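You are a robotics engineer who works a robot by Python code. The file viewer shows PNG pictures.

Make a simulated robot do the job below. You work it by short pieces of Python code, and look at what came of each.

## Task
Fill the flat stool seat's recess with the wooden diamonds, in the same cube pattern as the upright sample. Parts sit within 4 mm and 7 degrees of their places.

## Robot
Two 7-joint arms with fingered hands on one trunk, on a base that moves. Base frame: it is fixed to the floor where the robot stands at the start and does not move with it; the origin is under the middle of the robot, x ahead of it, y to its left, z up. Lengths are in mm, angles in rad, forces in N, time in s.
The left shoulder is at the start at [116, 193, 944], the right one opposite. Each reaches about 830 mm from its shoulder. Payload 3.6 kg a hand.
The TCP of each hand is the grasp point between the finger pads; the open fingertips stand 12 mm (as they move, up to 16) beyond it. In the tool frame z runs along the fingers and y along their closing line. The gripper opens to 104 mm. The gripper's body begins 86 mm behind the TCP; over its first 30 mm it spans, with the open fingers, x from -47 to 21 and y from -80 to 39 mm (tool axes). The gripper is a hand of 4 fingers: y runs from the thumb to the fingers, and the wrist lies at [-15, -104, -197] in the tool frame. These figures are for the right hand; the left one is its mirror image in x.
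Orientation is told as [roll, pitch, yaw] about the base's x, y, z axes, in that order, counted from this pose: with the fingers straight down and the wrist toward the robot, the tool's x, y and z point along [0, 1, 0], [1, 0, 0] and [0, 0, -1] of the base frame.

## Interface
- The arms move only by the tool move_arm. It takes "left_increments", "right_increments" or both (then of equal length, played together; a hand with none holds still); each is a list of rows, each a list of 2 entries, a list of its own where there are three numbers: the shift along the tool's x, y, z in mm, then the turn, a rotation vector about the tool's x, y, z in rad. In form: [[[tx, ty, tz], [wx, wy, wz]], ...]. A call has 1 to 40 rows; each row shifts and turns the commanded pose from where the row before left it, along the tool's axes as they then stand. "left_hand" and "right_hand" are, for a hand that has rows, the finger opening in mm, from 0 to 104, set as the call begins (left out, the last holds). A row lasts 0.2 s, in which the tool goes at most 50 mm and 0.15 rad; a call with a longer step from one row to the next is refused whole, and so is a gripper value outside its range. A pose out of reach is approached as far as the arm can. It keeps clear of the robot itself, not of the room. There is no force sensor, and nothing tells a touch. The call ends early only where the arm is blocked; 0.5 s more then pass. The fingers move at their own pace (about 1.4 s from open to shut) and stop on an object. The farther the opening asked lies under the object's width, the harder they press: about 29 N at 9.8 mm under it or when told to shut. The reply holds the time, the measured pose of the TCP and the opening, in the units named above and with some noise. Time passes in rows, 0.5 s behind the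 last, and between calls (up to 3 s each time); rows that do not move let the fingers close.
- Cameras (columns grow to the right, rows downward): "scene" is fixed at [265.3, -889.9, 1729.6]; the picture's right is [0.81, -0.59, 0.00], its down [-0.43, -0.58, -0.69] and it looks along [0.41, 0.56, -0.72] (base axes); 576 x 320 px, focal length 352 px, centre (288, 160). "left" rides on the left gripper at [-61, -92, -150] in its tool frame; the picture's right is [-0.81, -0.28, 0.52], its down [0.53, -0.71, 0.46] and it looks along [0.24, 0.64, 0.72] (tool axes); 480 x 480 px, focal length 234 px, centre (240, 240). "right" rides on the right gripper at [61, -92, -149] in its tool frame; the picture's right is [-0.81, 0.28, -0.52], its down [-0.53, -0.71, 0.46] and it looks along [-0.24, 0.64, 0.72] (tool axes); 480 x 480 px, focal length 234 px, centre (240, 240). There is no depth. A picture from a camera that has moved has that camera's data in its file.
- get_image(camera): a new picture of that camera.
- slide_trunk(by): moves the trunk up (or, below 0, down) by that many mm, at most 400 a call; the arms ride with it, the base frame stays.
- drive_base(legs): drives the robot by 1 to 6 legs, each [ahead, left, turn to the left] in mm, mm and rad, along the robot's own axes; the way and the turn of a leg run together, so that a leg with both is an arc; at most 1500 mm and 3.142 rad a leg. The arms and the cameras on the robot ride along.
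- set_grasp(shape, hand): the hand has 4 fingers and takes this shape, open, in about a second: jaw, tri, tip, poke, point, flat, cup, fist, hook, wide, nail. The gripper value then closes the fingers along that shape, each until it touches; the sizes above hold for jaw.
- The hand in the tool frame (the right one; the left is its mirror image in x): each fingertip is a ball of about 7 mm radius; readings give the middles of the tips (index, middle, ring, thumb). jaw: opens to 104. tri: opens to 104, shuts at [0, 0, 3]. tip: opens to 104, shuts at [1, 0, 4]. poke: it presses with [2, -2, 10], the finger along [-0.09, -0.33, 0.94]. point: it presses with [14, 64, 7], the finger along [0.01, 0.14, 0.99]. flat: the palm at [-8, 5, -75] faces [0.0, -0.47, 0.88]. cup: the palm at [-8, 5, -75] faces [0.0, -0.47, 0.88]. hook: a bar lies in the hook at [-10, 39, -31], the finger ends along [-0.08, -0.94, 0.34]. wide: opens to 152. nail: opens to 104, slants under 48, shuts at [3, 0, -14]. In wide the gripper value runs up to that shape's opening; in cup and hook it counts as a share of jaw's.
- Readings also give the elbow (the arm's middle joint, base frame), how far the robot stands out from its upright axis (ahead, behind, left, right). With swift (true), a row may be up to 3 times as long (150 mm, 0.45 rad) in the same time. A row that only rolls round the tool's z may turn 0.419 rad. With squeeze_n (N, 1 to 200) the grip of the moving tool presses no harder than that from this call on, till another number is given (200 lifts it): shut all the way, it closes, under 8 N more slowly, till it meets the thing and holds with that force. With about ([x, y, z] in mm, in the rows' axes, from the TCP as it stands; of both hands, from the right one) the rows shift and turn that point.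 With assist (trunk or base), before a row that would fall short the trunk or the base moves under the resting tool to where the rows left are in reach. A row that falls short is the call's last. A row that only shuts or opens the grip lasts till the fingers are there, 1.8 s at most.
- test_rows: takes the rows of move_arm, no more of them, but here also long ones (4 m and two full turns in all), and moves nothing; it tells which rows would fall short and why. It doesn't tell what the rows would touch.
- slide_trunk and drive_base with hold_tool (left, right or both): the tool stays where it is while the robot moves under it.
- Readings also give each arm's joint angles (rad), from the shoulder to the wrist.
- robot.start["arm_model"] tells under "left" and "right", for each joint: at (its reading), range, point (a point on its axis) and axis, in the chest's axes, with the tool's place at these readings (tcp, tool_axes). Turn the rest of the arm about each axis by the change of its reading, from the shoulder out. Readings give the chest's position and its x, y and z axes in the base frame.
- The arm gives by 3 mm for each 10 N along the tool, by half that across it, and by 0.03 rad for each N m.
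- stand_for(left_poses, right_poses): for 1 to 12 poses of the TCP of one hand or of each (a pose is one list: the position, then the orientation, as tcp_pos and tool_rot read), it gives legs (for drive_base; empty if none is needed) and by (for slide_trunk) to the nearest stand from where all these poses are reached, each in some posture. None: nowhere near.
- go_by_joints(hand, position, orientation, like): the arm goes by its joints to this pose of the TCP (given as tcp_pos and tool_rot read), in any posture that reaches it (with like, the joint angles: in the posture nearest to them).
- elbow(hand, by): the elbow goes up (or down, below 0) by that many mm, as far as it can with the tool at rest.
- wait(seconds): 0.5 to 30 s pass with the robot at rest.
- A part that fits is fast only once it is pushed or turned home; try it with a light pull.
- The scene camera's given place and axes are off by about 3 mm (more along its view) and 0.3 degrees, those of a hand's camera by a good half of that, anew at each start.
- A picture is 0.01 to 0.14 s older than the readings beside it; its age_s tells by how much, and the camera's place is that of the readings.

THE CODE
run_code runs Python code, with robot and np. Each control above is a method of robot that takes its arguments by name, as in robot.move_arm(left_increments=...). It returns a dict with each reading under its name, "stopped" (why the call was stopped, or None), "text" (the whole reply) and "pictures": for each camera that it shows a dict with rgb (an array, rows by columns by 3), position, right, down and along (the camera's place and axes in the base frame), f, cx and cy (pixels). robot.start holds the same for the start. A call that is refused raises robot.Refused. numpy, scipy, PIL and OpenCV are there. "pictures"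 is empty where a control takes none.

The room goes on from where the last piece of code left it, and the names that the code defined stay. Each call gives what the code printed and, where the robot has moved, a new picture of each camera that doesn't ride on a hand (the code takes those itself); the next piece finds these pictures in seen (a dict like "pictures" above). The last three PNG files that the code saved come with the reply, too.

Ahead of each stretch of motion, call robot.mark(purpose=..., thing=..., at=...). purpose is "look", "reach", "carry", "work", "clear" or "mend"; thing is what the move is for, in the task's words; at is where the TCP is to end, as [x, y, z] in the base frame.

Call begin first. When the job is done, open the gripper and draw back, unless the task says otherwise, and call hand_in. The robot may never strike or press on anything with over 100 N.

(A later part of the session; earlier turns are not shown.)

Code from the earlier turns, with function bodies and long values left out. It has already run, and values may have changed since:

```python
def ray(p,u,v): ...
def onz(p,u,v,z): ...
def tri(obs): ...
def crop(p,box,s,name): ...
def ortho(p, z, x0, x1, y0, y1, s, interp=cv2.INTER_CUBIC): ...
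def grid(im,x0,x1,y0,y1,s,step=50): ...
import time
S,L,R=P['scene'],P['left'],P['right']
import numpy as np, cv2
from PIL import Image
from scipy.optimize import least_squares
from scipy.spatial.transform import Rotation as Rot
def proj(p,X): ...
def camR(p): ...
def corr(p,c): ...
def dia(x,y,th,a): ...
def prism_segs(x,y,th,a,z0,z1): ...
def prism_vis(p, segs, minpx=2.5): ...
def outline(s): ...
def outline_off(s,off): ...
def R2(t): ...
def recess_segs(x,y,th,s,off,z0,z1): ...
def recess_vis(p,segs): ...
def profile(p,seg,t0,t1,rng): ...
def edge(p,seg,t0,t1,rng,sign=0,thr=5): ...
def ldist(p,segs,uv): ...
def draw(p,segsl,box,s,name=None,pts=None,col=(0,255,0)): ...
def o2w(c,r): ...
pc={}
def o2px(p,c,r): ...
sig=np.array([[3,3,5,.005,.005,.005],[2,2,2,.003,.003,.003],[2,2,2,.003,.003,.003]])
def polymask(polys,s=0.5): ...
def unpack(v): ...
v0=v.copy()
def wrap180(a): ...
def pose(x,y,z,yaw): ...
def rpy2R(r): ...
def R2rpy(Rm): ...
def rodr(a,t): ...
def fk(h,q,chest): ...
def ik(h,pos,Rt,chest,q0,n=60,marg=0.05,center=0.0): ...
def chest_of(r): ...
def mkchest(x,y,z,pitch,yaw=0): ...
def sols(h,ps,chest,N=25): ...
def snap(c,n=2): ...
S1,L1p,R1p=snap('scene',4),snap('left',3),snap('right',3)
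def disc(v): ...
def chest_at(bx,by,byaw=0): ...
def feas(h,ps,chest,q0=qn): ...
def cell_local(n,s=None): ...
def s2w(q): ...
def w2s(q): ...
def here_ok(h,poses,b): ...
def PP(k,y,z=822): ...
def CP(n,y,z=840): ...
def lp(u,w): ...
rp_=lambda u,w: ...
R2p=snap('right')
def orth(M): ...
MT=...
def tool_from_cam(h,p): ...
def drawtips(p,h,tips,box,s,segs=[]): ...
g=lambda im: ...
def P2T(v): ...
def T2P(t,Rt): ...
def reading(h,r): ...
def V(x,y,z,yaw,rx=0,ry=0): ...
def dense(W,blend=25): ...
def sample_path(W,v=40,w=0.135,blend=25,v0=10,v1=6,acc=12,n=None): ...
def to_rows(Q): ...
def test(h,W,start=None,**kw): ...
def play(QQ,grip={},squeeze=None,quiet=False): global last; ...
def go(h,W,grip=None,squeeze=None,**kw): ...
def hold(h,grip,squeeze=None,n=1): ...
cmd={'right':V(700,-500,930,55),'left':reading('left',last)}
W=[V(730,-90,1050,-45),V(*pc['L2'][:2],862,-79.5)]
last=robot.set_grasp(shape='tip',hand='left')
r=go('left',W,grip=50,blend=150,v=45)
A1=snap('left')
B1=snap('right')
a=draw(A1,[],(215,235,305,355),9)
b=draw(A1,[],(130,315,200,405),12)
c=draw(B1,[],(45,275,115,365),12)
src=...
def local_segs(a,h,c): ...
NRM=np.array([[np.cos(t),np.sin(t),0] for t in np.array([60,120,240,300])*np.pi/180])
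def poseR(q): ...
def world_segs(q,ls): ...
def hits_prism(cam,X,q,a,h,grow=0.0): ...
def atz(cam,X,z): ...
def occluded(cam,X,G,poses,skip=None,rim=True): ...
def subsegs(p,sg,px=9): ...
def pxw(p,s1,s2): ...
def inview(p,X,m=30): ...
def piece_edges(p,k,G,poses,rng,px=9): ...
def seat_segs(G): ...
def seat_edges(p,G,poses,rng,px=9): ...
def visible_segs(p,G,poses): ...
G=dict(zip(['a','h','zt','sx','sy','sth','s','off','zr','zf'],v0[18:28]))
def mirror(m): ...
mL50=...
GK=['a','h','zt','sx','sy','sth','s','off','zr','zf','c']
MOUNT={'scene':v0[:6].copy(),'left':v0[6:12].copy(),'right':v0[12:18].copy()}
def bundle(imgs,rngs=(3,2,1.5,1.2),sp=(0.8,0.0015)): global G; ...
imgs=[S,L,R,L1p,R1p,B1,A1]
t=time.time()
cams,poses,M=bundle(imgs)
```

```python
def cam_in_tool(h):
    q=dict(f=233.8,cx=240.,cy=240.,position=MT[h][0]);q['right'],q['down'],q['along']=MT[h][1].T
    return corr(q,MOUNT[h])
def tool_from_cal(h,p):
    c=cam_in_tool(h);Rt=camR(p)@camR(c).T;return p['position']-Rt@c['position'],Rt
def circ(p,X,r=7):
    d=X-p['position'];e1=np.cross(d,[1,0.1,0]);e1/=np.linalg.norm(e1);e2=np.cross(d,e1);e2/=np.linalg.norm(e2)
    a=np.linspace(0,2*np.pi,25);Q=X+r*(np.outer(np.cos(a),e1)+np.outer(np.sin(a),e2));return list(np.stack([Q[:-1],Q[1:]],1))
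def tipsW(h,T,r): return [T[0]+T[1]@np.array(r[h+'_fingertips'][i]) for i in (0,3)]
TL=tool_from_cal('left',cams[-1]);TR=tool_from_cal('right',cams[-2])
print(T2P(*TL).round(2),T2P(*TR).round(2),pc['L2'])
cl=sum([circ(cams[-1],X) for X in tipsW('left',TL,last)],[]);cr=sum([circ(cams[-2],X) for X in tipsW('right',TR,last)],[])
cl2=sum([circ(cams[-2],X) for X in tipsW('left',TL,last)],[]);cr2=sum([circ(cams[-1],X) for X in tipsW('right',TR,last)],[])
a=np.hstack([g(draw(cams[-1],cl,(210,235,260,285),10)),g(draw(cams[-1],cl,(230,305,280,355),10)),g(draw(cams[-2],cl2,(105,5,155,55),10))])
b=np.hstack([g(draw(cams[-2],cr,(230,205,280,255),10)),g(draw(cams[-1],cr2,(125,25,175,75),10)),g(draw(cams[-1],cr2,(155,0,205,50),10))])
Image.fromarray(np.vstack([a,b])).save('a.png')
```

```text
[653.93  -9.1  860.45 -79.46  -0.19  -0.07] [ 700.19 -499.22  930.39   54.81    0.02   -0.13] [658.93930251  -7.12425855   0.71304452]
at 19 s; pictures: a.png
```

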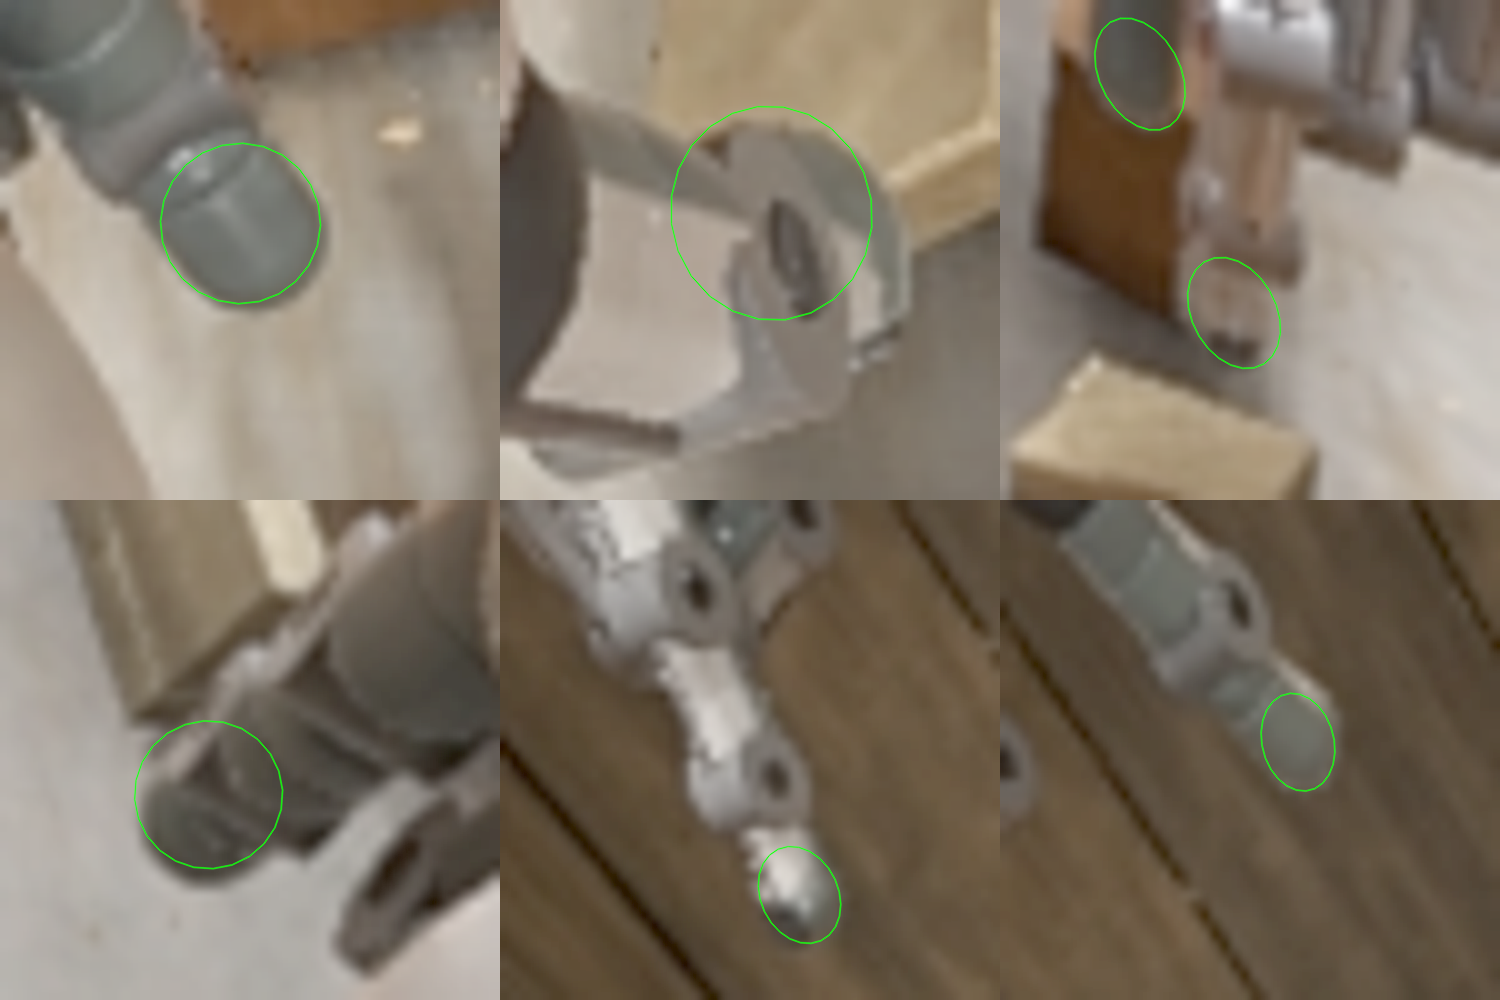

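```python
src=r'''
def track(p,free=(),held=None,rngs=(3,2,1.3),sp=(0.8,0.0015),fs=(3,3,0.08),hs=(3,3,0.08,0.7,0.02,0.02),px=8,init=None,pos=None,ignore=()):
    """camera pose from known things; free: resting pieces to refit; held: piece with 6 dof"""
    ps={k:q.copy() for k,q in (pos or POS).items()};free=list(free);h=p['cam']
    v=np.r_[p.get('dc',np.zeros(6)),np.ravel([ps[k][:3] for k in free]),ps[held] if held else []];vp=v.copy();vp[:6]=0
    if init is not None: v[6:]=init
    sd=np.r_[[sp[0]]*3,[sp[1]]*3,np.ravel([fs.get(k,(0.3,0.3,0.01)) if isinstance(fs,dict) else fs for k in free]),hs if held else []]
    ls=local_segs(G['a'],G['h'],G['c']);ss=seat_segs(G);names=list(ps)
    def un(v):
        for i,k in enumerate(free): ps[k][:3]=v[6+3*i:9+3*i]
        if held: ps[held]=v[-6:].copy()
        return corr(p,MOUNT[h]+v[:6])
    for rng in rngs:
        c=un(v);M=[]
        for oi,k in enumerate(names):
            if k not in ignore: M+=[(oi*20+m[0],*m[1:]) for m in piece_edges(c,k,G,ps,rng,5 if k==held else px)]
        M+=[(len(names)*20+m[0],*m[1:]) for m in seat_edges(c,G,ps,rng,px)]
        M=np.array(M);idx=M[:,0].astype(int);A=np.concatenate([world_segs(ps[k],ls) for k in names]+[ss]);mv=[(names.index(k),k) for k in free+([held] if held else [])]
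        def res(v):
            c=un(v)
            for oi,k in mv: A[oi*20:oi*20+20]=world_segs(ps[k],ls)
            r=ldist(c,A[idx],M[:,1:3])*M[:,3]/0.3
            return np.r_[r/np.sqrt(np.sqrt(1+r*r)),(v-vp)/sd]
        o=least_squares(res,v,x_scale=sd,max_nfev=20);v=o.x
    c=un(v);cov=np.linalg.inv(o.jac.T@o.jac);e=np.sqrt(np.diag(cov));p['dc']=v[:6].copy()
    T=tool_from_cal(h,c) if h!='scene' else None
    out=dict(cam=c,T=T,tool=T2P(*T) if T else None,ps=ps,M=M,names=names,rms=np.median(np.abs(o.fun[:len(M)]))*0.3,sd={k:e[6+3*i:9+3*i] for i,k in enumerate(free)},n={k:int((idx//20==i).sum()) for i,k in enumerate(names)},dc=v[:6])
    r=np.abs(o.fun[:len(M)])*0.3
    out['res']={k:float(np.mean(r[idx//20==i])) if out['n'][k] else np.nan for i,k in enumerate(names)}
    if held: out['sd'][held]=e[-6:]
    return out
def show(o,center,half,s,name=None,gam=0.8):
    u,w=proj(o['cam'],center);box=(int(u-half),int(w-half),int(u+half),int(w+half))
    c=dict(o['cam']);c['rgb']=(255*(c['rgb']/255.)**gam).astype(np.uint8)
    return draw(c,visible_segs(c,G,o['ps']),box,s,name,o['M'][:,1:3])
def fq(q): return f"({q[0]:.2f},{q[1]:.2f}) th={np.degrees(q[2]):.2f} z={q[3]:.2f}"+(f" tilt=({np.degrees(q[4]):.1f},{np.degrees(q[5]):.1f})" if len(q)>4 and (q[4] or q[5]) else '')
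def near(a,ref,per=360): return ref+(a-ref+per/2)%per-per/2
def grasp_pose(h,q,yaw,lean=0,dz=0.):
    th=np.degrees(q[2]);yaw=min([near(th+60,yaw,180),near(th-60,yaw,180)],key=lambda y:abs(y-yaw))
    v=V(0,0,0,yaw,0,lean);v[:3]=np.array([q[0],q[1],q[3]+G['h']+dz])-P2T(v)[1]@PINCH[h];return v
def corrected(h,target,actual):
    d=target-actual;d[3]=(d[3]+180)%360-180;return cmd[h]+d
'''
open('trk.py','w').write(src);exec(src)
POS={k:np.r_[pc[k],G['zt'],0,0] for k in pc}
seat=np.array([G['sx'],G['sy'],G['sth']]);sS=G['s']
PINCH={'left':np.array([0.7,0.0,3.5]),'right':np.array([0.3,0,3.5])}
o=track(A1,free=['L2']);print(o['tool'].round(2),fq(o['ps']['L2']),o['rms'])
gp=grasp_pose('left',o['ps']['L2'],-79);tg=corrected('left',gp,o['tool']);print(gp,tg)
robot.mark(purpose='reach',thing='light wooden diamond',at=[float(x) for x in gp[:3]])
go('left',[tg+V(0,0,20,0),tg],v=20,v1=3,acc=8,blend=10)
hold('left',0,squeeze=9)
A2=snap('left');B2=snap('right')
crop(A2,(180,220,310,380),7,'a.png');crop(B2,(90,10,170,80),12,'b.png')
```

```text
[653.96  -9.11 860.42 -79.46  -0.2   -0.07] (659.01,-7.05) th=41.18 z=800.63 0.08506589107844283
[658.31884855  -7.18885703 820.4294173  -78.81778706   0.           0.        ] [660.75843094  -4.84709038 822.0089442  -78.85318759   0.19535138   0.07000832]
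left t=20.0 rows=4 cmd=[660.8  -4.8 822.  -78.9   0.2   0.1] err=[-2.5 -0.5 -1.4 -0.   0.1 -0.5] w=48.5 tips=[0.8, 31.9, 3.8],[0.6, -31.7, 2.8] elb=[441.1, 234.5, 1163.3] q4=1.885
left t=21.3 rows=1 cmd=[660.8  -4.8 822.  -78.9   0.2   0.1] err=[-2.5 -0.5 -1.2 -0.1  0.  -0.3] w=33.7 tips=[0.9, 23.5, 4.5],[-0.6, -22.6, 2.7] elb=[441.1, 234.5, 1163.3] q4=1.885
at 21 s; pictures: scene, a.png, b.png
```

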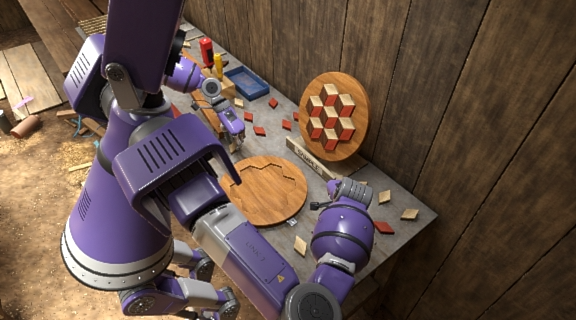

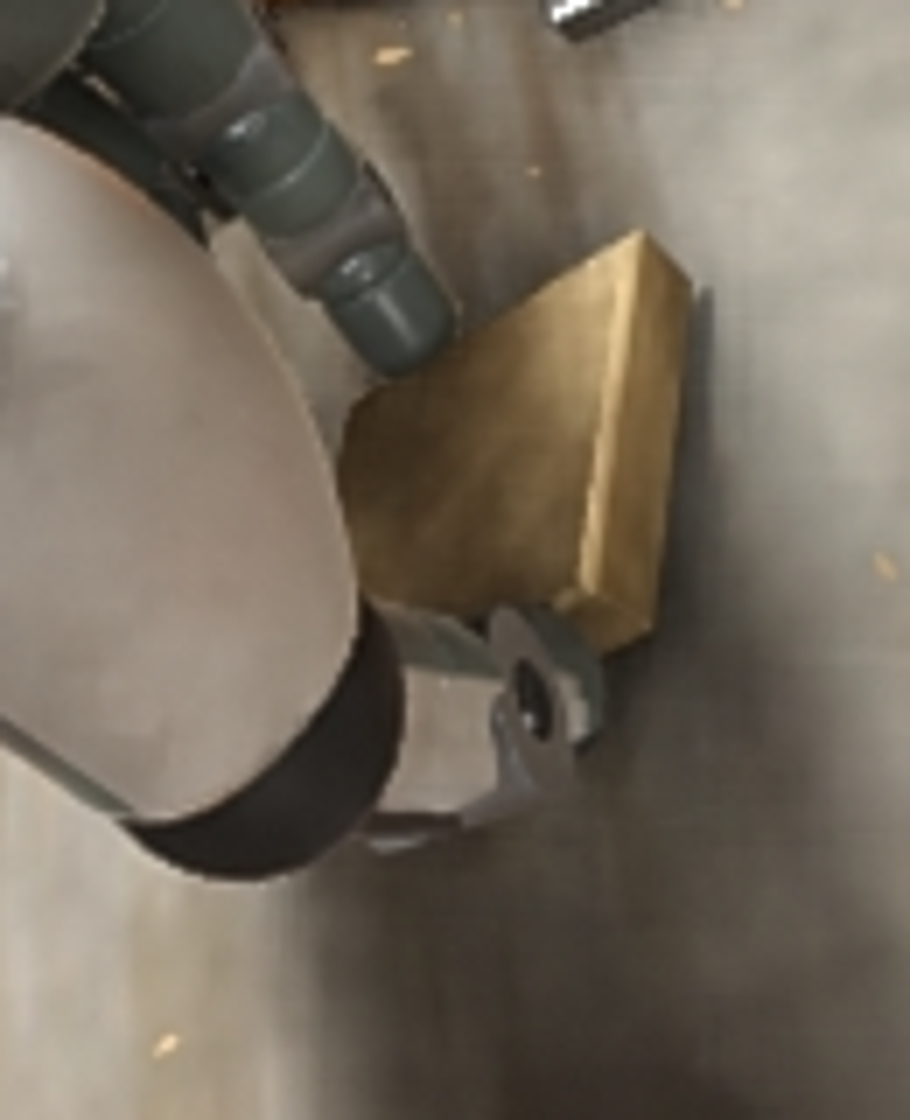

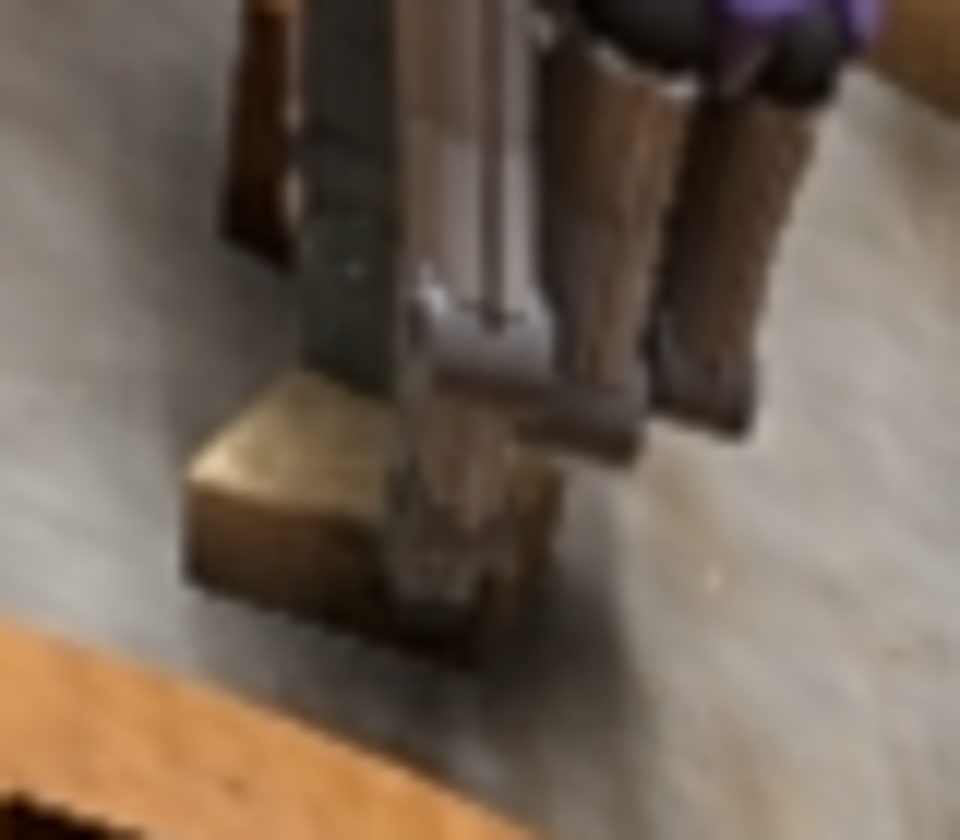

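```python
def cpoly(pts,x0=180,y0=220,s=7): return [((x0+u/s)*2,(y0+w/s)*2) for u,w in pts]
mL35=polymask([[(0,440),(320,350),(375,365),(432,425)]+cpoly([(270,20),(410,200),(470,310),(465,350),(410,390),(370,380),(310,310),(230,250),(300,360),(345,470),(370,580),(470,600),(500,590),(570,600),(615,670),(615,730),(570,810),(400,865),(250,895),(130,850)])+[(305,625),(190,750),(50,960),(0,960)]])
MASK_35={'left':mL35,'right':mirror(mL35)}
A2['mask']=mL35
o=track(A2,free=['L2']);print(o['tool'].round(2),fq(o['ps']['L2']),o['rms'],o['sd'],o['dc'].round(4),o['n']['L2'])
a=show(o,o['ps']['L2'][[0,1,3]],55,8)
o2=track(A2,held='L2',hs=(3,3,0.1,3,0.1,0.1));print(fq(o2['ps']['L2']),o2['sd'],o2['res']['L2'],o['res']['L2'])
Image.fromarray(np.hstack([a,show(o2,o['ps']['L2'][[0,1,3]],55,8)])).save('a.png')
def inhand(o,k):
    q=o['ps'][k];t,Rt=o['T'];return Rt.T@(q[[0,1,3]]-t),Rt.T@poseR(q)
ih=inhand(o,'L2');print(ih[0],tipsW('left',o['T'],last))
```

```text
[658.78  -7.26 820.74 -78.9    0.24  -0.33] (658.85,-5.75) th=40.45 z=800.63 0.10472619380803479 {'L2': array([0.21468758, 0.34753201, 0.01294324])} [-0.268   0.2266 -0.0686  0.0003 -0.0001  0.0009] 13
(659.39,-6.64) th=41.03 z=799.78 tilt=(-0.6,-2.8) {'L2': array([0.71815718, 1.51484077, 0.03284144, 2.48897781, 0.07334061, 0.03136393])} 0.08663975392837882 0.16163949435175876
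[ 0.48028345 -1.38364044 20.11543003] [array([664.1522422 , -30.13052723, 816.13957216]), array([653.81965627,  14.81305731, 818.14253901])]
at 21 s; pictures: a.png
```

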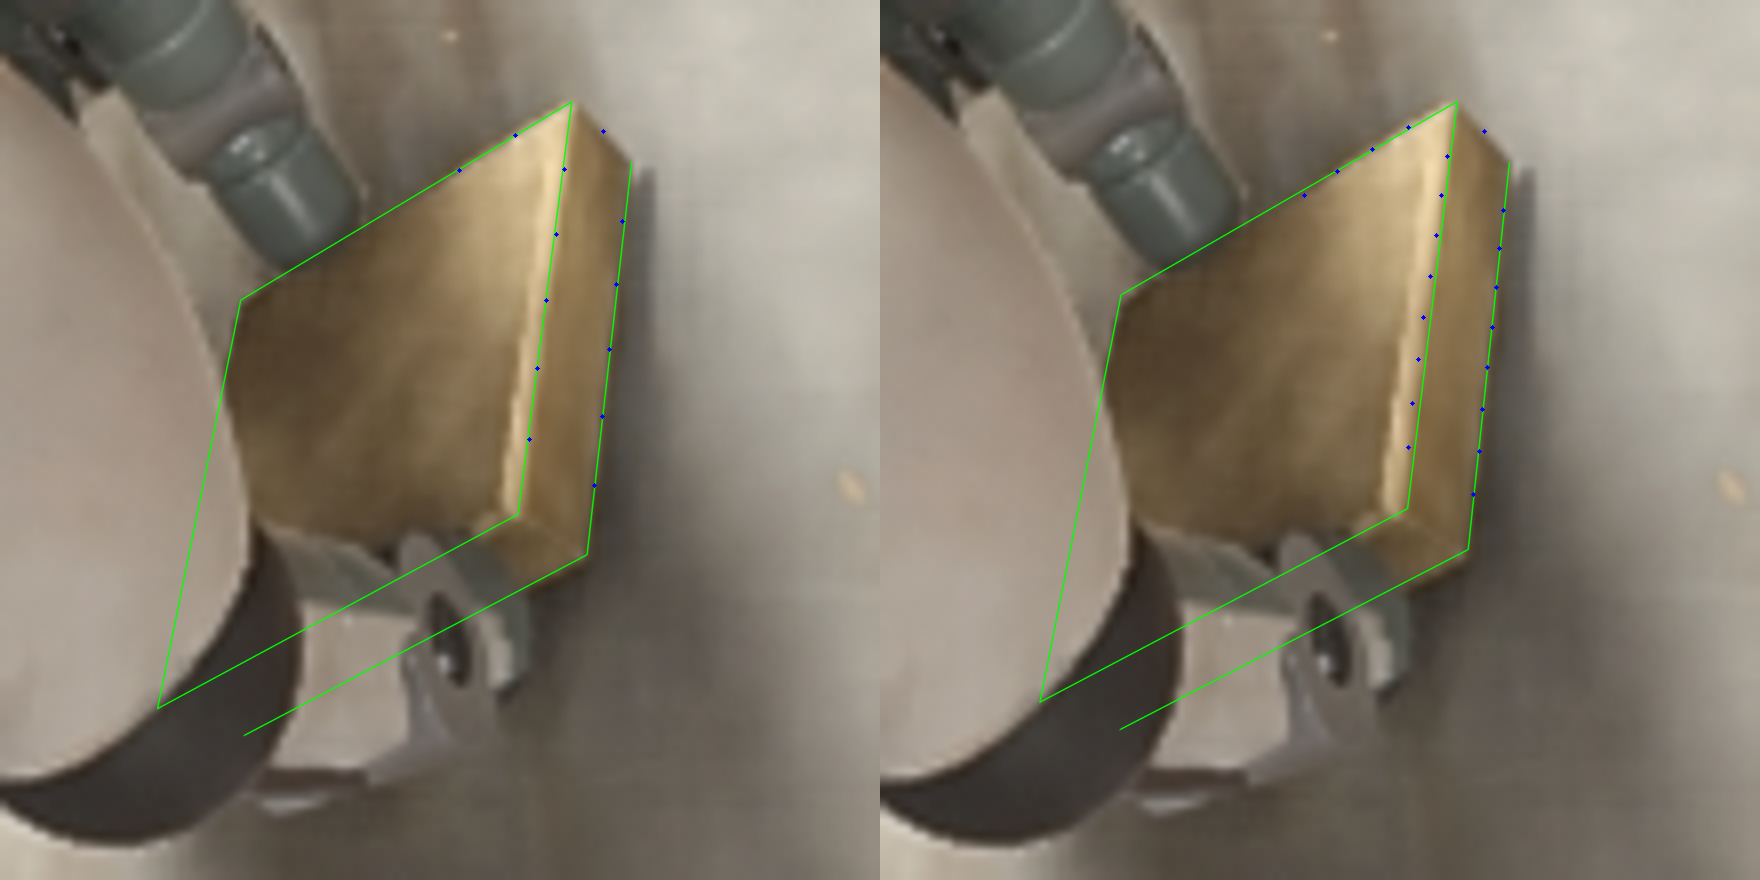

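```python
src=r'''
def q_from(t,Rm):
    z=Rm[:,2];ax=np.cross([0,0,1.],z);s=np.linalg.norm(ax);w=ax/s*np.arcsin(min(s,1)) if s>1e-9 else np.zeros(3)
    Rz=Rot.from_rotvec(-w).as_matrix()@Rm
    return np.array([t[0],t[1],np.arctan2(Rz[1,0],Rz[0,0]),t[2],w[0],w[1]])
def held_pose(T,ih,d=np.zeros(6),h='left'):
    dR=Rot.from_rotvec(d[3:]).as_matrix();c=PINCH[h]
    return q_from(T[0]+T[1]@(c+dR@(ih[0]-c)+d[:3]),T[1]@dR@ih[1])
def piece_edges2(p,k,G,poses,rng,px=9):
    q=poses[k];out=[]
    if not inview(p,np.array([q[0],q[1],q[3]])): return out
    sg=world_segs(q,local_segs(G['a'],G['h'],G['c']));Rm=poseR(q);cam=p['position'];lst=[]
    face=[(Rm@NRM[i])@(cam-sg[8+i].mean(0))>0 for i in range(4)]
    for i in range(4):
        wc=pxw(p,sg[4+i],sg[i])
        if face[i]:
            w=pxw(p,sg[4+i],sg[8+i])
            if w>2.5: lst+=[(8+i,0.2,0),(16+i,0.15+0.45*wc,wc/2)]
            else: lst+=[(4+i,0.3+0.5*max(w,wc),0)]
        else:
            up=(Rm@(NRM[i]+[0,0,1]))@(cam-sg[i].mean(0))>0
            lst.append(((4+i) if up else i,0.18+(0.25*wc if up else 0),0))
        if face[i]!=face[i-1] and np.linalg.norm(np.diff(proj(p,sg[12+i]),axis=0))>7: lst.append((12+i,0.35,0))
    for e,sb,ex in lst:
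        ss,Lp=subsegs(p,sg[e],px)
        if Lp<6: continue
        for t0,t1 in ss:
            X=sg[e,0]+np.outer([t0,(t0+t1)/2,t1],sg[e,1]-sg[e,0])
            if occluded(cam,X,G,poses,k).any(): continue
            r=edge(p,sg[e],t0,t1,rng+ex,0,thr=3.5)
            if r: out.append((e,*r[0],min(1,r[1]/16),sb))
    return out
def subsegs(p,sg,px=9):
    Lp=np.linalg.norm(np.diff(proj(p,sg),axis=0));m=min(0.3,max(2.2/max(Lp,1),0.04));n=int(np.clip(round(Lp*(1-2*m)/px),1,14))
    e=np.linspace(m,1-m,n+1);return list(zip(e[:-1],e[1:])),Lp
def whiten(r,w,sb,gid,ng):
    # robust per-edge split into common offset and scatter
    s=0.17/w;W=1/s**2
    for it in range(2):
        sw=np.bincount(gid,W,ng);m=np.bincount(gid,W*r,ng)/sw
        d=(r-m[gid])/s
        if it==0: W=W/(1+(d/2)**2)
    d=np.sign(d)*2*np.sqrt(np.log1p((d/2)**2));mm=m/np.sqrt(sb**2+1/sw)
    return np.r_[d,np.sign(mm)*1.5*np.sqrt(np.log1p((mm/1.5)**2))]
def track2(ims,free={},held=None,rngs=(2.5,1.6,1.1),sp=(0.8,0.0015),hs=(0.3,0.3,0.7,0.015,0.035,0.012),px=7,ignore=(),radius=None,tilt={}):
    """ims[0] is the holding hand's picture. free: {name:(sx,sth)}; held=(name,inhand); tilt: {name: 6 sigmas}"""
    ps={k:q.copy() for k,q in POS.items() if k not in ignore};fr=list(free);tl=list(tilt);ni=len(ims);h=ims[0]['cam']
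    v=np.r_[np.ravel([p.get('dc',np.zeros(6)) for p in ims]),np.ravel([ps[k][:3] for k in fr]),np.ravel([ps[k] for k in tl]),np.zeros(6) if held else []];vp=v.copy();vp[:6*ni]=0
    sd=np.r_[np.ravel([[sp[0]]*3+[sp[1]]*3 for p in ims]),np.ravel([(free[k][0],free[k][0],free[k][1]) for k in fr]),np.ravel([tilt[k] for k in tl]),hs if held else []]
    if held: ps[held[0]]=np.zeros(6)
    ls=local_segs(G['a'],G['h'],G['c']);ss=seat_segs(G);names=list(ps);n1=6*ni+3*len(fr)
    def un(v):
        cs=[corr(p,MOUNT[p['cam']]+v[6*i:6*i+6]) for i,p in enumerate(ims)]
        for i,k in enumerate(fr): ps[k][:3]=v[6*ni+3*i:6*ni+3*i+3]
        for i,k in enumerate(tl): ps[k]=v[n1+6*i:n1+6*i+6].copy()
        if held: ps[held[0]]=held_pose(tool_from_cal(h,cs[0]),held[1],v[-6:],h)
        return cs
    for rng in rngs:
        cs=un(v);M=[]
        for ci,c in enumerate(cs):
            for oi,k in enumerate(names):
                if np.linalg.norm(ps[k][[0,1,3]]-c['position'])<(radius or 650): M+=[(ci,oi*20+m[0],*m[1:]) for m in piece_edges2(c,k,G,ps,rng,4 if held and k==held[0] else px)]
            M+=[(ci,len(names)*20+m[0],*m[1:],0.18) for m in seat_edges(c,G,ps,rng,px)]
        M=np.array(M);idx=M[:,1].astype(int);A=np.concatenate([world_segs(ps[k],ls) for k in names]+[ss]);mv=[(names.index(k),k) for k in fr+tl+([held[0]] if held else [])]
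        u,first,gid=np.unique(M[:,0]*10000+M[:,1],return_index=True,return_inverse=True);sb=M[first,5]*(1+0.5*(rng>2));sel=[M[:,0]==ci for ci in range(ni)]
        def raw(v):
            cs=un(v);r=np.zeros(len(M))
            for oi,k in mv: A[oi*20:oi*20+20]=world_segs(ps[k],ls)
            for ci,k in enumerate(sel): r[k]=ldist(cs[ci],A[idx[k]],M[k,2:4])
            return r
        o=least_squares(lambda v:np.r_[whiten(raw(v),M[:,4],sb,gid,len(u)),(v-vp)/sd],v,x_scale=sd,max_nfev=15);v=o.x
    r=raw(v);cs=un(v);e=np.sqrt(np.diag(np.linalg.inv(o.jac.T@o.jac)))
    for i,p in enumerate(ims): p['dc']=v[6*i:6*i+6].copy()
    T=tool_from_cal(h,cs[0])
    out=dict(cam=cs[0],cams=cs,T=T,tool=T2P(*T),ps=ps,Mall=M,M=M[sel[0]][:,1:],names=names,r=r,rms=np.median(np.abs(r)),sd={k:e[6*ni+3*i:6*ni+3*i+3] for i,k in enumerate(fr)},sdc=e[:6],dc=v[:6*ni])
    out['n']={k:[int(((idx//20==i)&s).sum()) for s in sel] for i,k in enumerate(names+['seat'])}
    out['res']={k:float(np.mean(np.abs(r[idx//20==i]))) if sum(out['n'][k]) else np.nan for i,k in enumerate(names+['seat'])}
    for i,k in enumerate(tl): out['sd'][k]=e[n1+6*i:n1+6*i+6]
    if held: out['sd'][held[0]]=e[-6:];out['d']=v[-6:].copy()
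    return out
def show(o,center,half,s,name=None,gam=0.8,i=0,lines=True):
    c=dict(o['cams'][i]);u,w=proj(c,center);box=(int(u)-half,int(w)-half,int(u)+half,int(w)+half)
    c['rgb']=(255*(c['rgb']/255.)**gam).astype(np.uint8)
    return draw(c,visible_segs(c,G,o['ps']) if lines else [],box,s,name,o['Mall'][o['Mall'][:,0]==i,2:4] if lines else None)
def tool_for(ih,q):  # tool pose that puts the held piece level at q=(x,y,th,z); picks th mod 180 as given
    Rt=Rot.from_euler('z',q[2]).as_matrix()@ih[1].T
    return T2P(np.array([q[0],q[1],q[3]])-Rt@ih[0],Rt)
def tool_for_yaw(ih,q,yaw):
    c=[tool_for(ih,[q[0],q[1],q[2]+k*np.pi,q[3]]) for k in (0,1)]
    v=min(c,key=lambda v:abs((v[3]-yaw+180)%360-180));v[3]=near(v[3],yaw);return v
'''
open('trk2.py','w').write(src);exec(src)
G['c']=1.1
B2['mask']=R['mask'].copy();B2['mask'][0:62,112:165]=True
POS['L2'][:3]=[659.0,-7.1,np.radians(40.95)]
o=track2([A2,B2],free={'L2':(2,0.02)});print(o['tool'].round(2),fq(o['ps']['L2']),o['rms'],o['sd'],o['dc'].round(4),o['n']['L2'],o['sdc'])
IH={'left':inhand(o,'L2')};print(IH['left'][0])
tgt=s2w(cell_local('NE.L'));print(tgt)
hv=tool_for_yaw(IH['left'],[tgt[0]-2.5,tgt[1]+0.5,tgt[2],G['zr']+6],-28);hv=corrected('left',hv,o['tool']);print(hv)
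c0=cmd['left'].copy();mid=hv.copy();mid[2]=872
W=[c0+V(0,0,50,0),mid,hv]
print(test('left',W,blend=[35,20]))
```

```text
[658.66  -7.25 820.75 -78.9    0.24  -0.33] (658.72,-5.91) th=40.20 z=800.63 0.13642235868913466 {'L2': array([0.22577821, 0.29815901, 0.00544548])} [-0.1497  0.1802 -0.1201  0.0003 -0.0003  0.0008 -0.0658  0.2136  0.4106  0.     -0.0001  0.0001] [17, 1] [0.2218693  0.22720675 0.15329382 0.00053774 0.00069763 0.00041543]
[ 0.43717406 -1.22699365 20.12450888]
[ 719.39086835 -274.34756103    1.60194436]
[ 720.00724432 -272.32853473  851.58494047  -27.27071265    0.19535138    0.07000832]
(11, 'every row is in reach\nleft fingertips at the last pose, as now bent (base frame): [[738.0, -284.0, 846.0], [719.0, -263.0, 904.0], [725.0, -248.0, 912.0], [699.0, -263.0, 849.0]]')
at 24 s; pictures: scene
```

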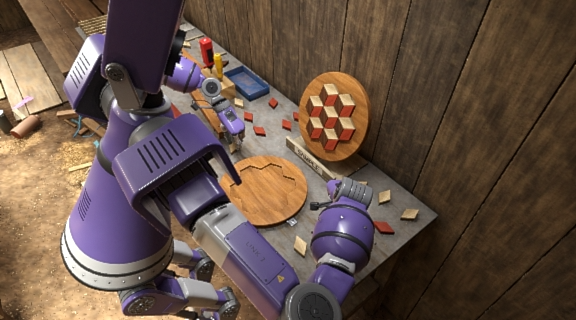

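```python
robot.mark(purpose='carry',thing='light wooden diamond',at=[float(tgt[0]),float(tgt[1]),836.])
go('left',W,blend=[35,20])
A3=snap('left');B3=snap('right');A3['mask']=mL35;B3['mask']=R['mask']
POSb=POS.pop('L2')
o=track2([A3,B3],held=('L2',IH['left']));print(o['tool'].round(2),fq(o['ps']['L2']),o['rms'],o['d'].round(3),o['sd'],o['dc'].round(4),o['n']['L2'],o['sdc'])
c=o['ps']['L2'][[0,1,3]]
Image.fromarray(np.hstack([show(o,c,70,6),show(o,c,42,10,i=1)])).save('a.png')
crop(A3,(0,0,480,480),2,'b.png');crop(B3,(0,0,480,480),2,'c.png')
```

```text
left t=26.2 rows=11 cmd=[ 720.  -272.3  851.6  -27.3    0.2    0.1] err=[-1.7 -1.6 -1.5 -0.1  0.  -0.4] w=0.0 tips=[-3.9, 2.7, 4.5],[-0.6, -6.0, 2.4] elb=[558.8, 66.9, 1029.6] q4=2.037
[ 719.51 -275.06  849.12  -27.35    0.12   -0.3 ] (718.84,-273.44) th=91.01 z=828.74 tilt=(2.8,-1.1) 0.14006375544953897 [-0.091  0.05   0.263  0.007  0.052  0.013] {'L2': array([0.2724513 , 0.25973298, 0.40989552, 0.01354259, 0.02001711, 0.00941538])} [-0.3044 -1.2347  1.0885  0.001  -0.0006 -0.0005 -0.1601  0.432   0.2911  0.0004  0.0001  0.    ] [14, 19] [0.19107684 0.11495393 0.08206774 0.00041319 0.00078928 0.00034619]
at 26 s; pictures: scene, a.png, b.png, c.png
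```

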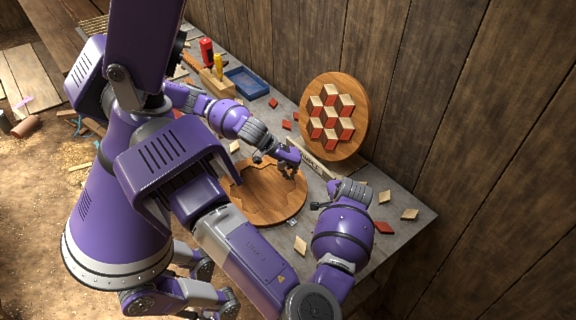

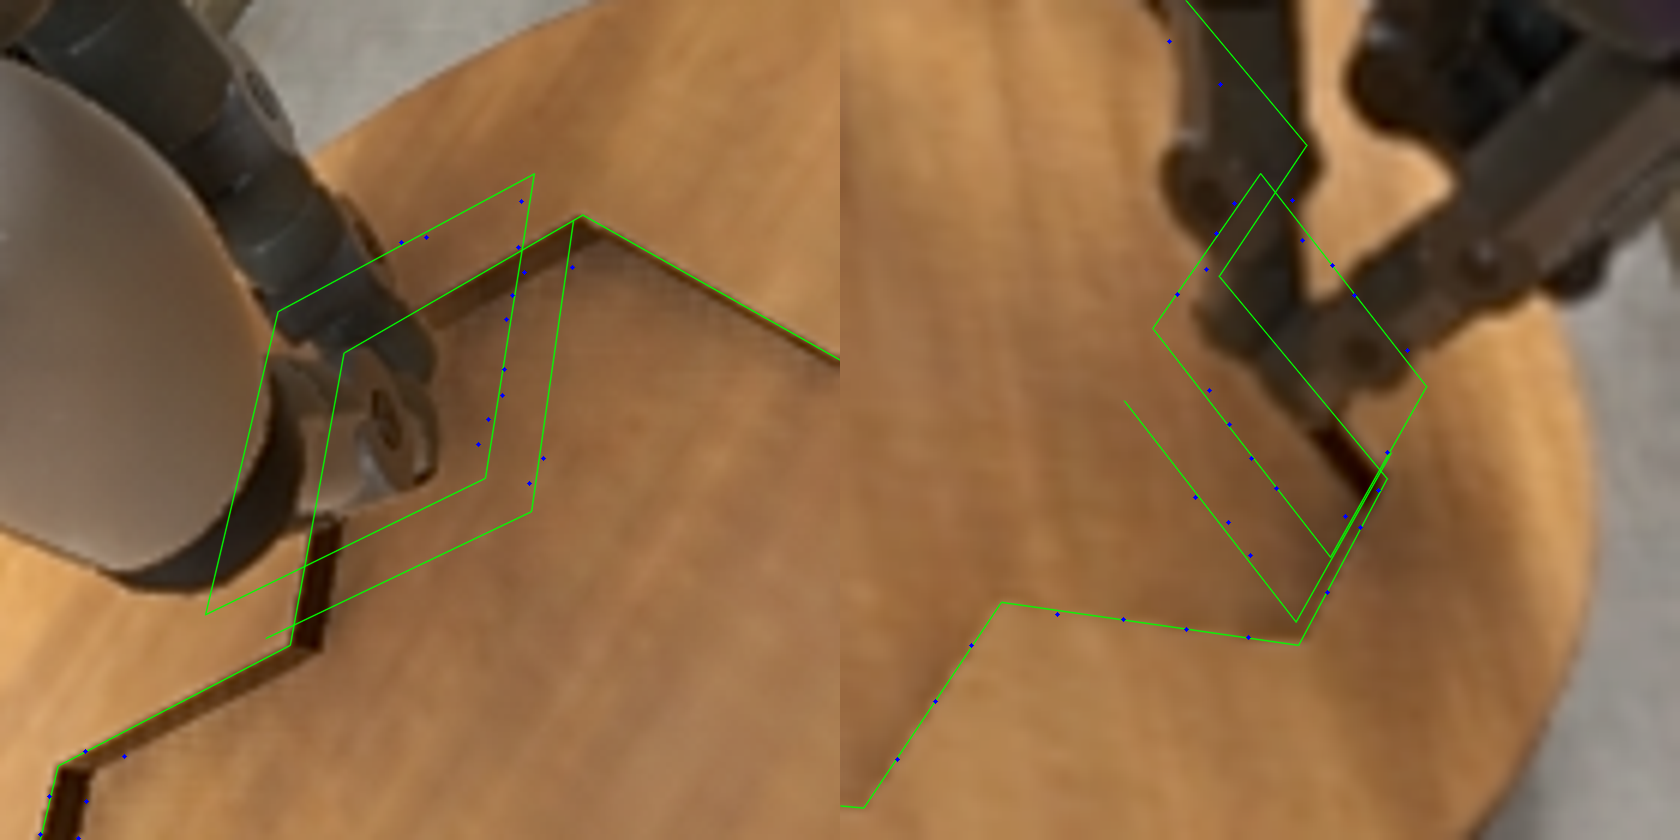

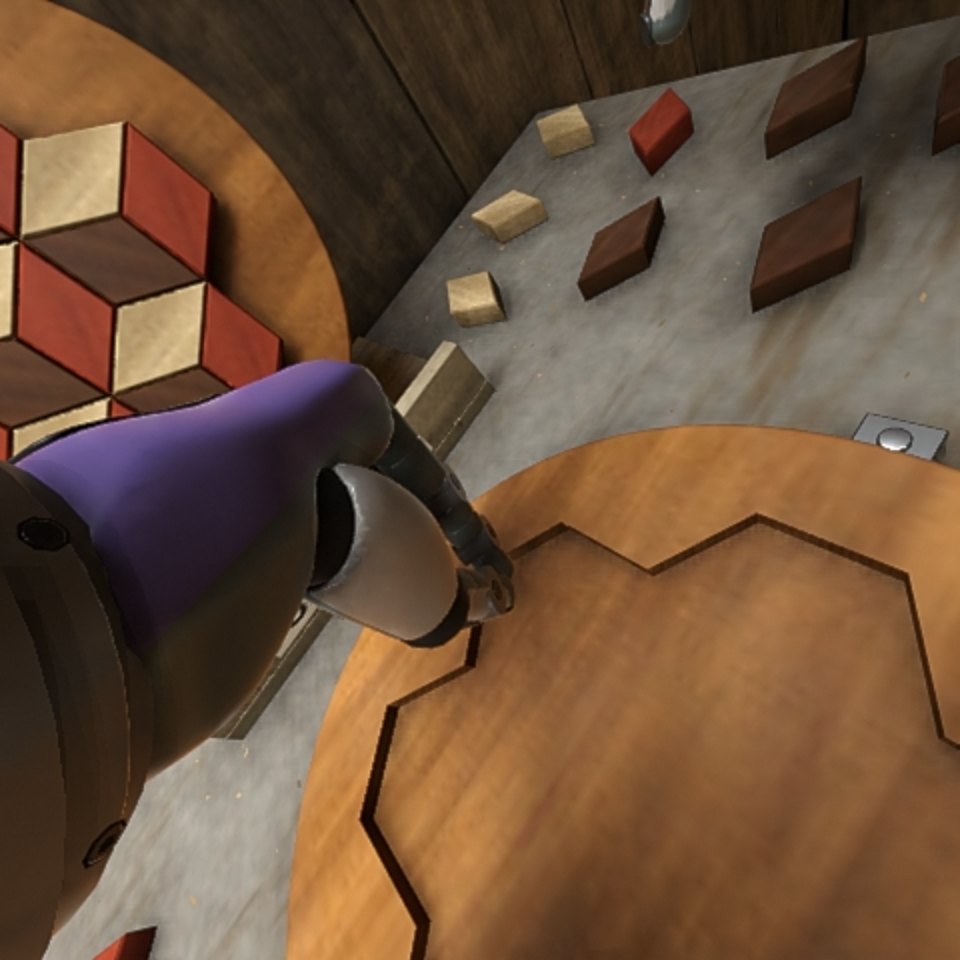

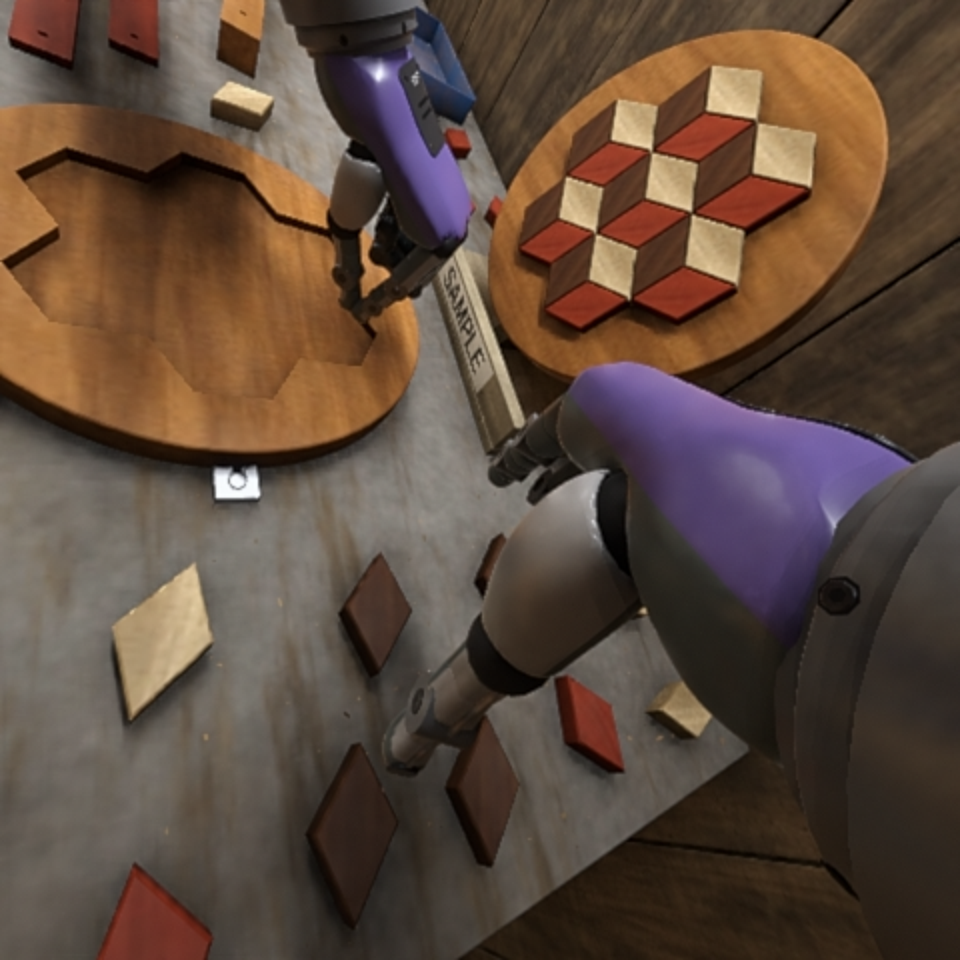

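```python
POS['L2']=POSb.copy()
B3['mask']=R['mask']|polymask([[(280,0),(480,0),(480,250),(380,335),(320,300)]])
o=track2([B3],free={'L2':(3,0.08)});print(fq(o['ps']['L2']),o['sd'],o['n']['L2'])
POS['L2']=o['ps']['L2'].copy()
PINCH['left']=np.array([0.2,0.4,3.6])
def grasp_pose(h,q,yaw,lean=0,dz=-3.0,rx=-1.5):
    th=np.degrees(q[2]);yaw=min([near(th+60,yaw,180),near(th-60,yaw,180)],key=lambda y:abs(y-yaw))
    v=V(0,0,0,yaw,rx,lean);v[:3]=np.array([q[0],q[1],q[3]+G['h']+dz])-P2T(v)[1]@PINCH[h];return v
OFF={'left':V(1.8,2.4,1.5,0,0,0.2),'right':V(0,-0.7,-0.4,0.2)}
gp=grasp_pose('left',POS['L2'],-79);hv=gp+OFF['left']+V(0,0,28,0)
robot.mark(purpose='mend',thing='light wooden diamond',at=[float(x) for x in gp[:3]])
go('left',[cmd['left']+V(0,20,18,0),hv+V(0,-20,20,0),hv],grip=50,blend=20)
A4=snap('left');B4=snap('right');A4['mask']=mL50;B4['mask']=R['mask'].copy();B4['mask'][0:45,105:165]=True
o=track2([A4,B4],free={'L2':(3,0.08)});print(o['tool'].round(2),fq(o['ps']['L2']),o['sd'],o['n']['L2'],(cmd['left']-o['tool']).round(2))
c=o['ps']['L2'][[0,1,3]]
Image.fromarray(np.hstack([show(o,c,70,6),show(o,c,42,10,i=1)])).save('a.png')
```

```text
(658.71,-5.13) th=39.82 z=800.63 {'L2': array([0.3736297 , 0.87696391, 0.01200572])} [14]
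left t=29.1 rows=11 cmd=[660.2  -2.3 847.  -80.2  -1.5   0.2] err=[-2.9 -0.1 -2.7  0.2 -0.1 -0.3] w=49.6 tips=[0.5, 31.7, 3.8],[-0.1, -32.6, 2.4] elb=[433.4, 240.3, 1174.9] q4=1.929
[657.54  -3.64 844.49 -79.99  -1.66  -0.13] (658.69,-5.64) th=39.64 z=800.63 {'L2': array([0.20078192, 0.23173252, 0.00404376])} [24, 10] [ 2.69  1.37  2.53 -0.18  0.16  0.33]
at 29 s; pictures: scene, a.png
```

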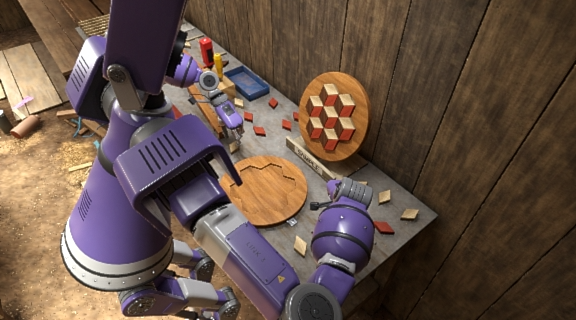

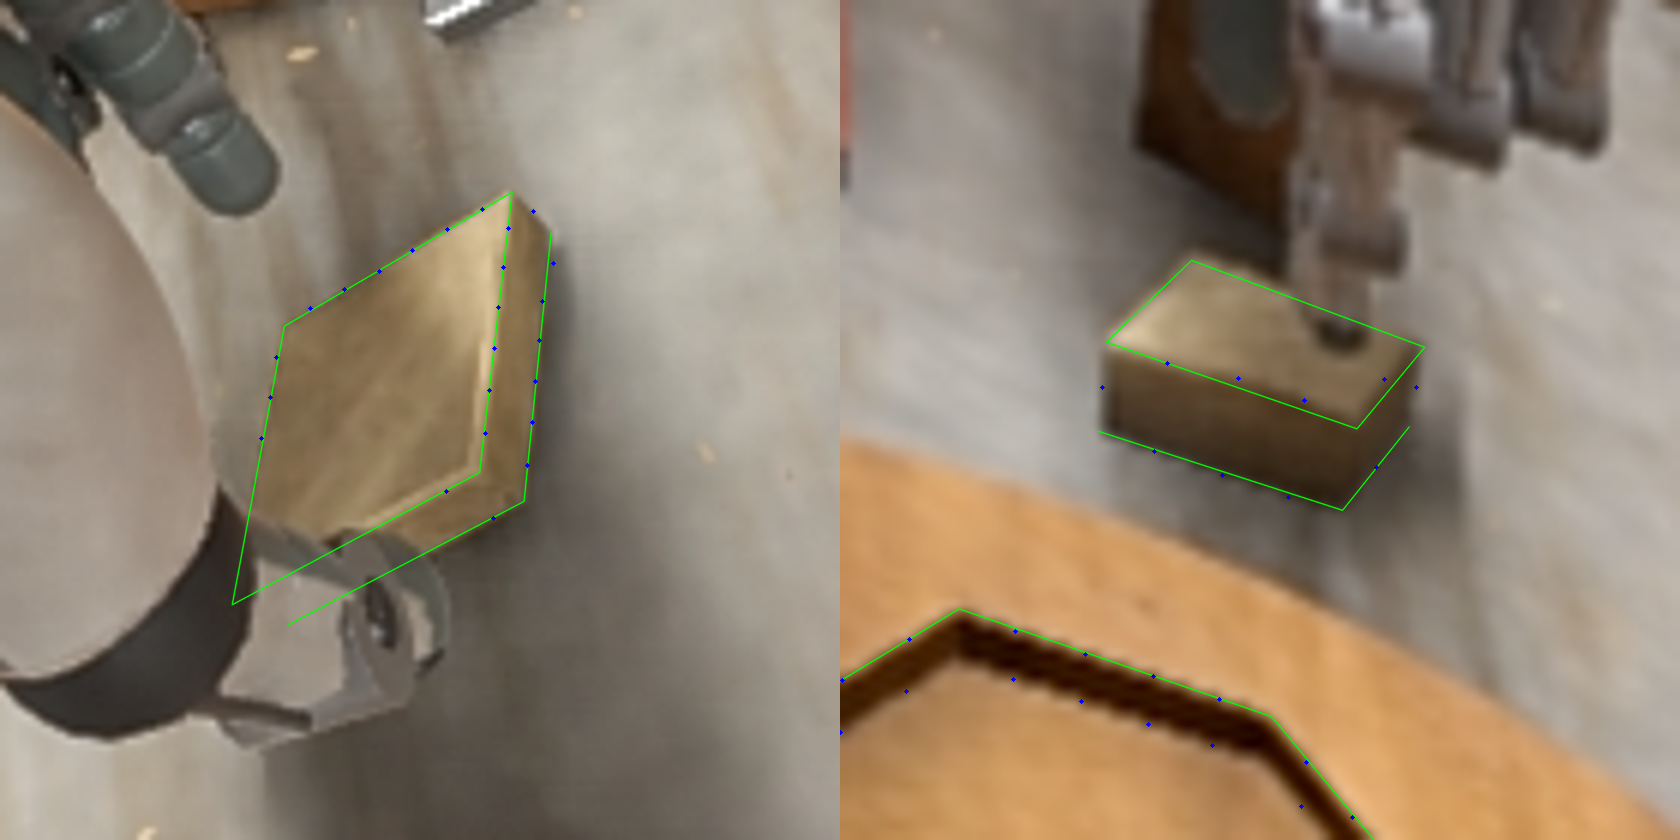

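```python
POS['L2']=o['ps']['L2'].copy()
gp=grasp_pose('left',POS['L2'],-79,dz=-4.0);tg=corrected('left',gp,o['tool'])
go('left',[tg+V(0,0,15,0),tg],v=20,v1=3,acc=8,blend=10)
hold('left',0,squeeze=9)
A5=snap('left');B5=snap('right');A5['mask']=mL35;B5['mask']=B2['mask']
o=track2([A5,B5],free={'L2':(2,0.03)});print(o['tool'].round(2),fq(o['ps']['L2']),o['sd'],o['n']['L2'],(cmd['left']-o['tool']).round(2),tipsW('left',o['T'],last))
c=o['ps']['L2'][[0,1,3]]
cl=sum([circ(o['cams'][0],X) for X in tipsW('left',o['T'],last)],[]);cl2=sum([circ(o['cams'][1],X) for X in tipsW('left',o['T'],last)],[])
Image.fromarray(np.hstack([show(o,c,55,8),g(draw(o['cams'][1],cl2,(95,20,150,75),16))])).save('a.png')
```

```text
left t=32.4 rows=3 cmd=[661.1  -3.8 819.  -80.5  -1.3   0.3] err=[-2.6 -0.6 -1.2  0.2  0.2 -0. ] w=49.6 tips=[0.5, 31.7, 3.8],[-0.1, -32.6, 2.4] elb=[445.6, 232.9, 1167.3] q4=1.866
left t=34.1 rows=1 cmd=[661.1  -3.8 819.  -80.5  -1.3   0.3] err=[-2.4 -0.6 -1.2  0.2  0.2 -0. ] w=32.4 tips=[-0.6, 21.2, 4.0],[-0.2, -24.5, 3.1] elb=[445.6, 232.9, 1167.3] q4=1.866
[658.19  -5.83 816.3  -80.52  -1.32   0.27] (658.16,-3.78) th=39.18 z=800.63 {'L2': array([0.23746943, 0.29633713, 0.00507879])} [18, 1] [ 2.9   2.01  2.75 -0.03 -0.01  0.05] [array([661.12824299, -26.9227129 , 812.78259828]), array([653.98892153,  18.22667207, 812.6305252 ])]
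at 34 s; pictures: scene, a.png
```

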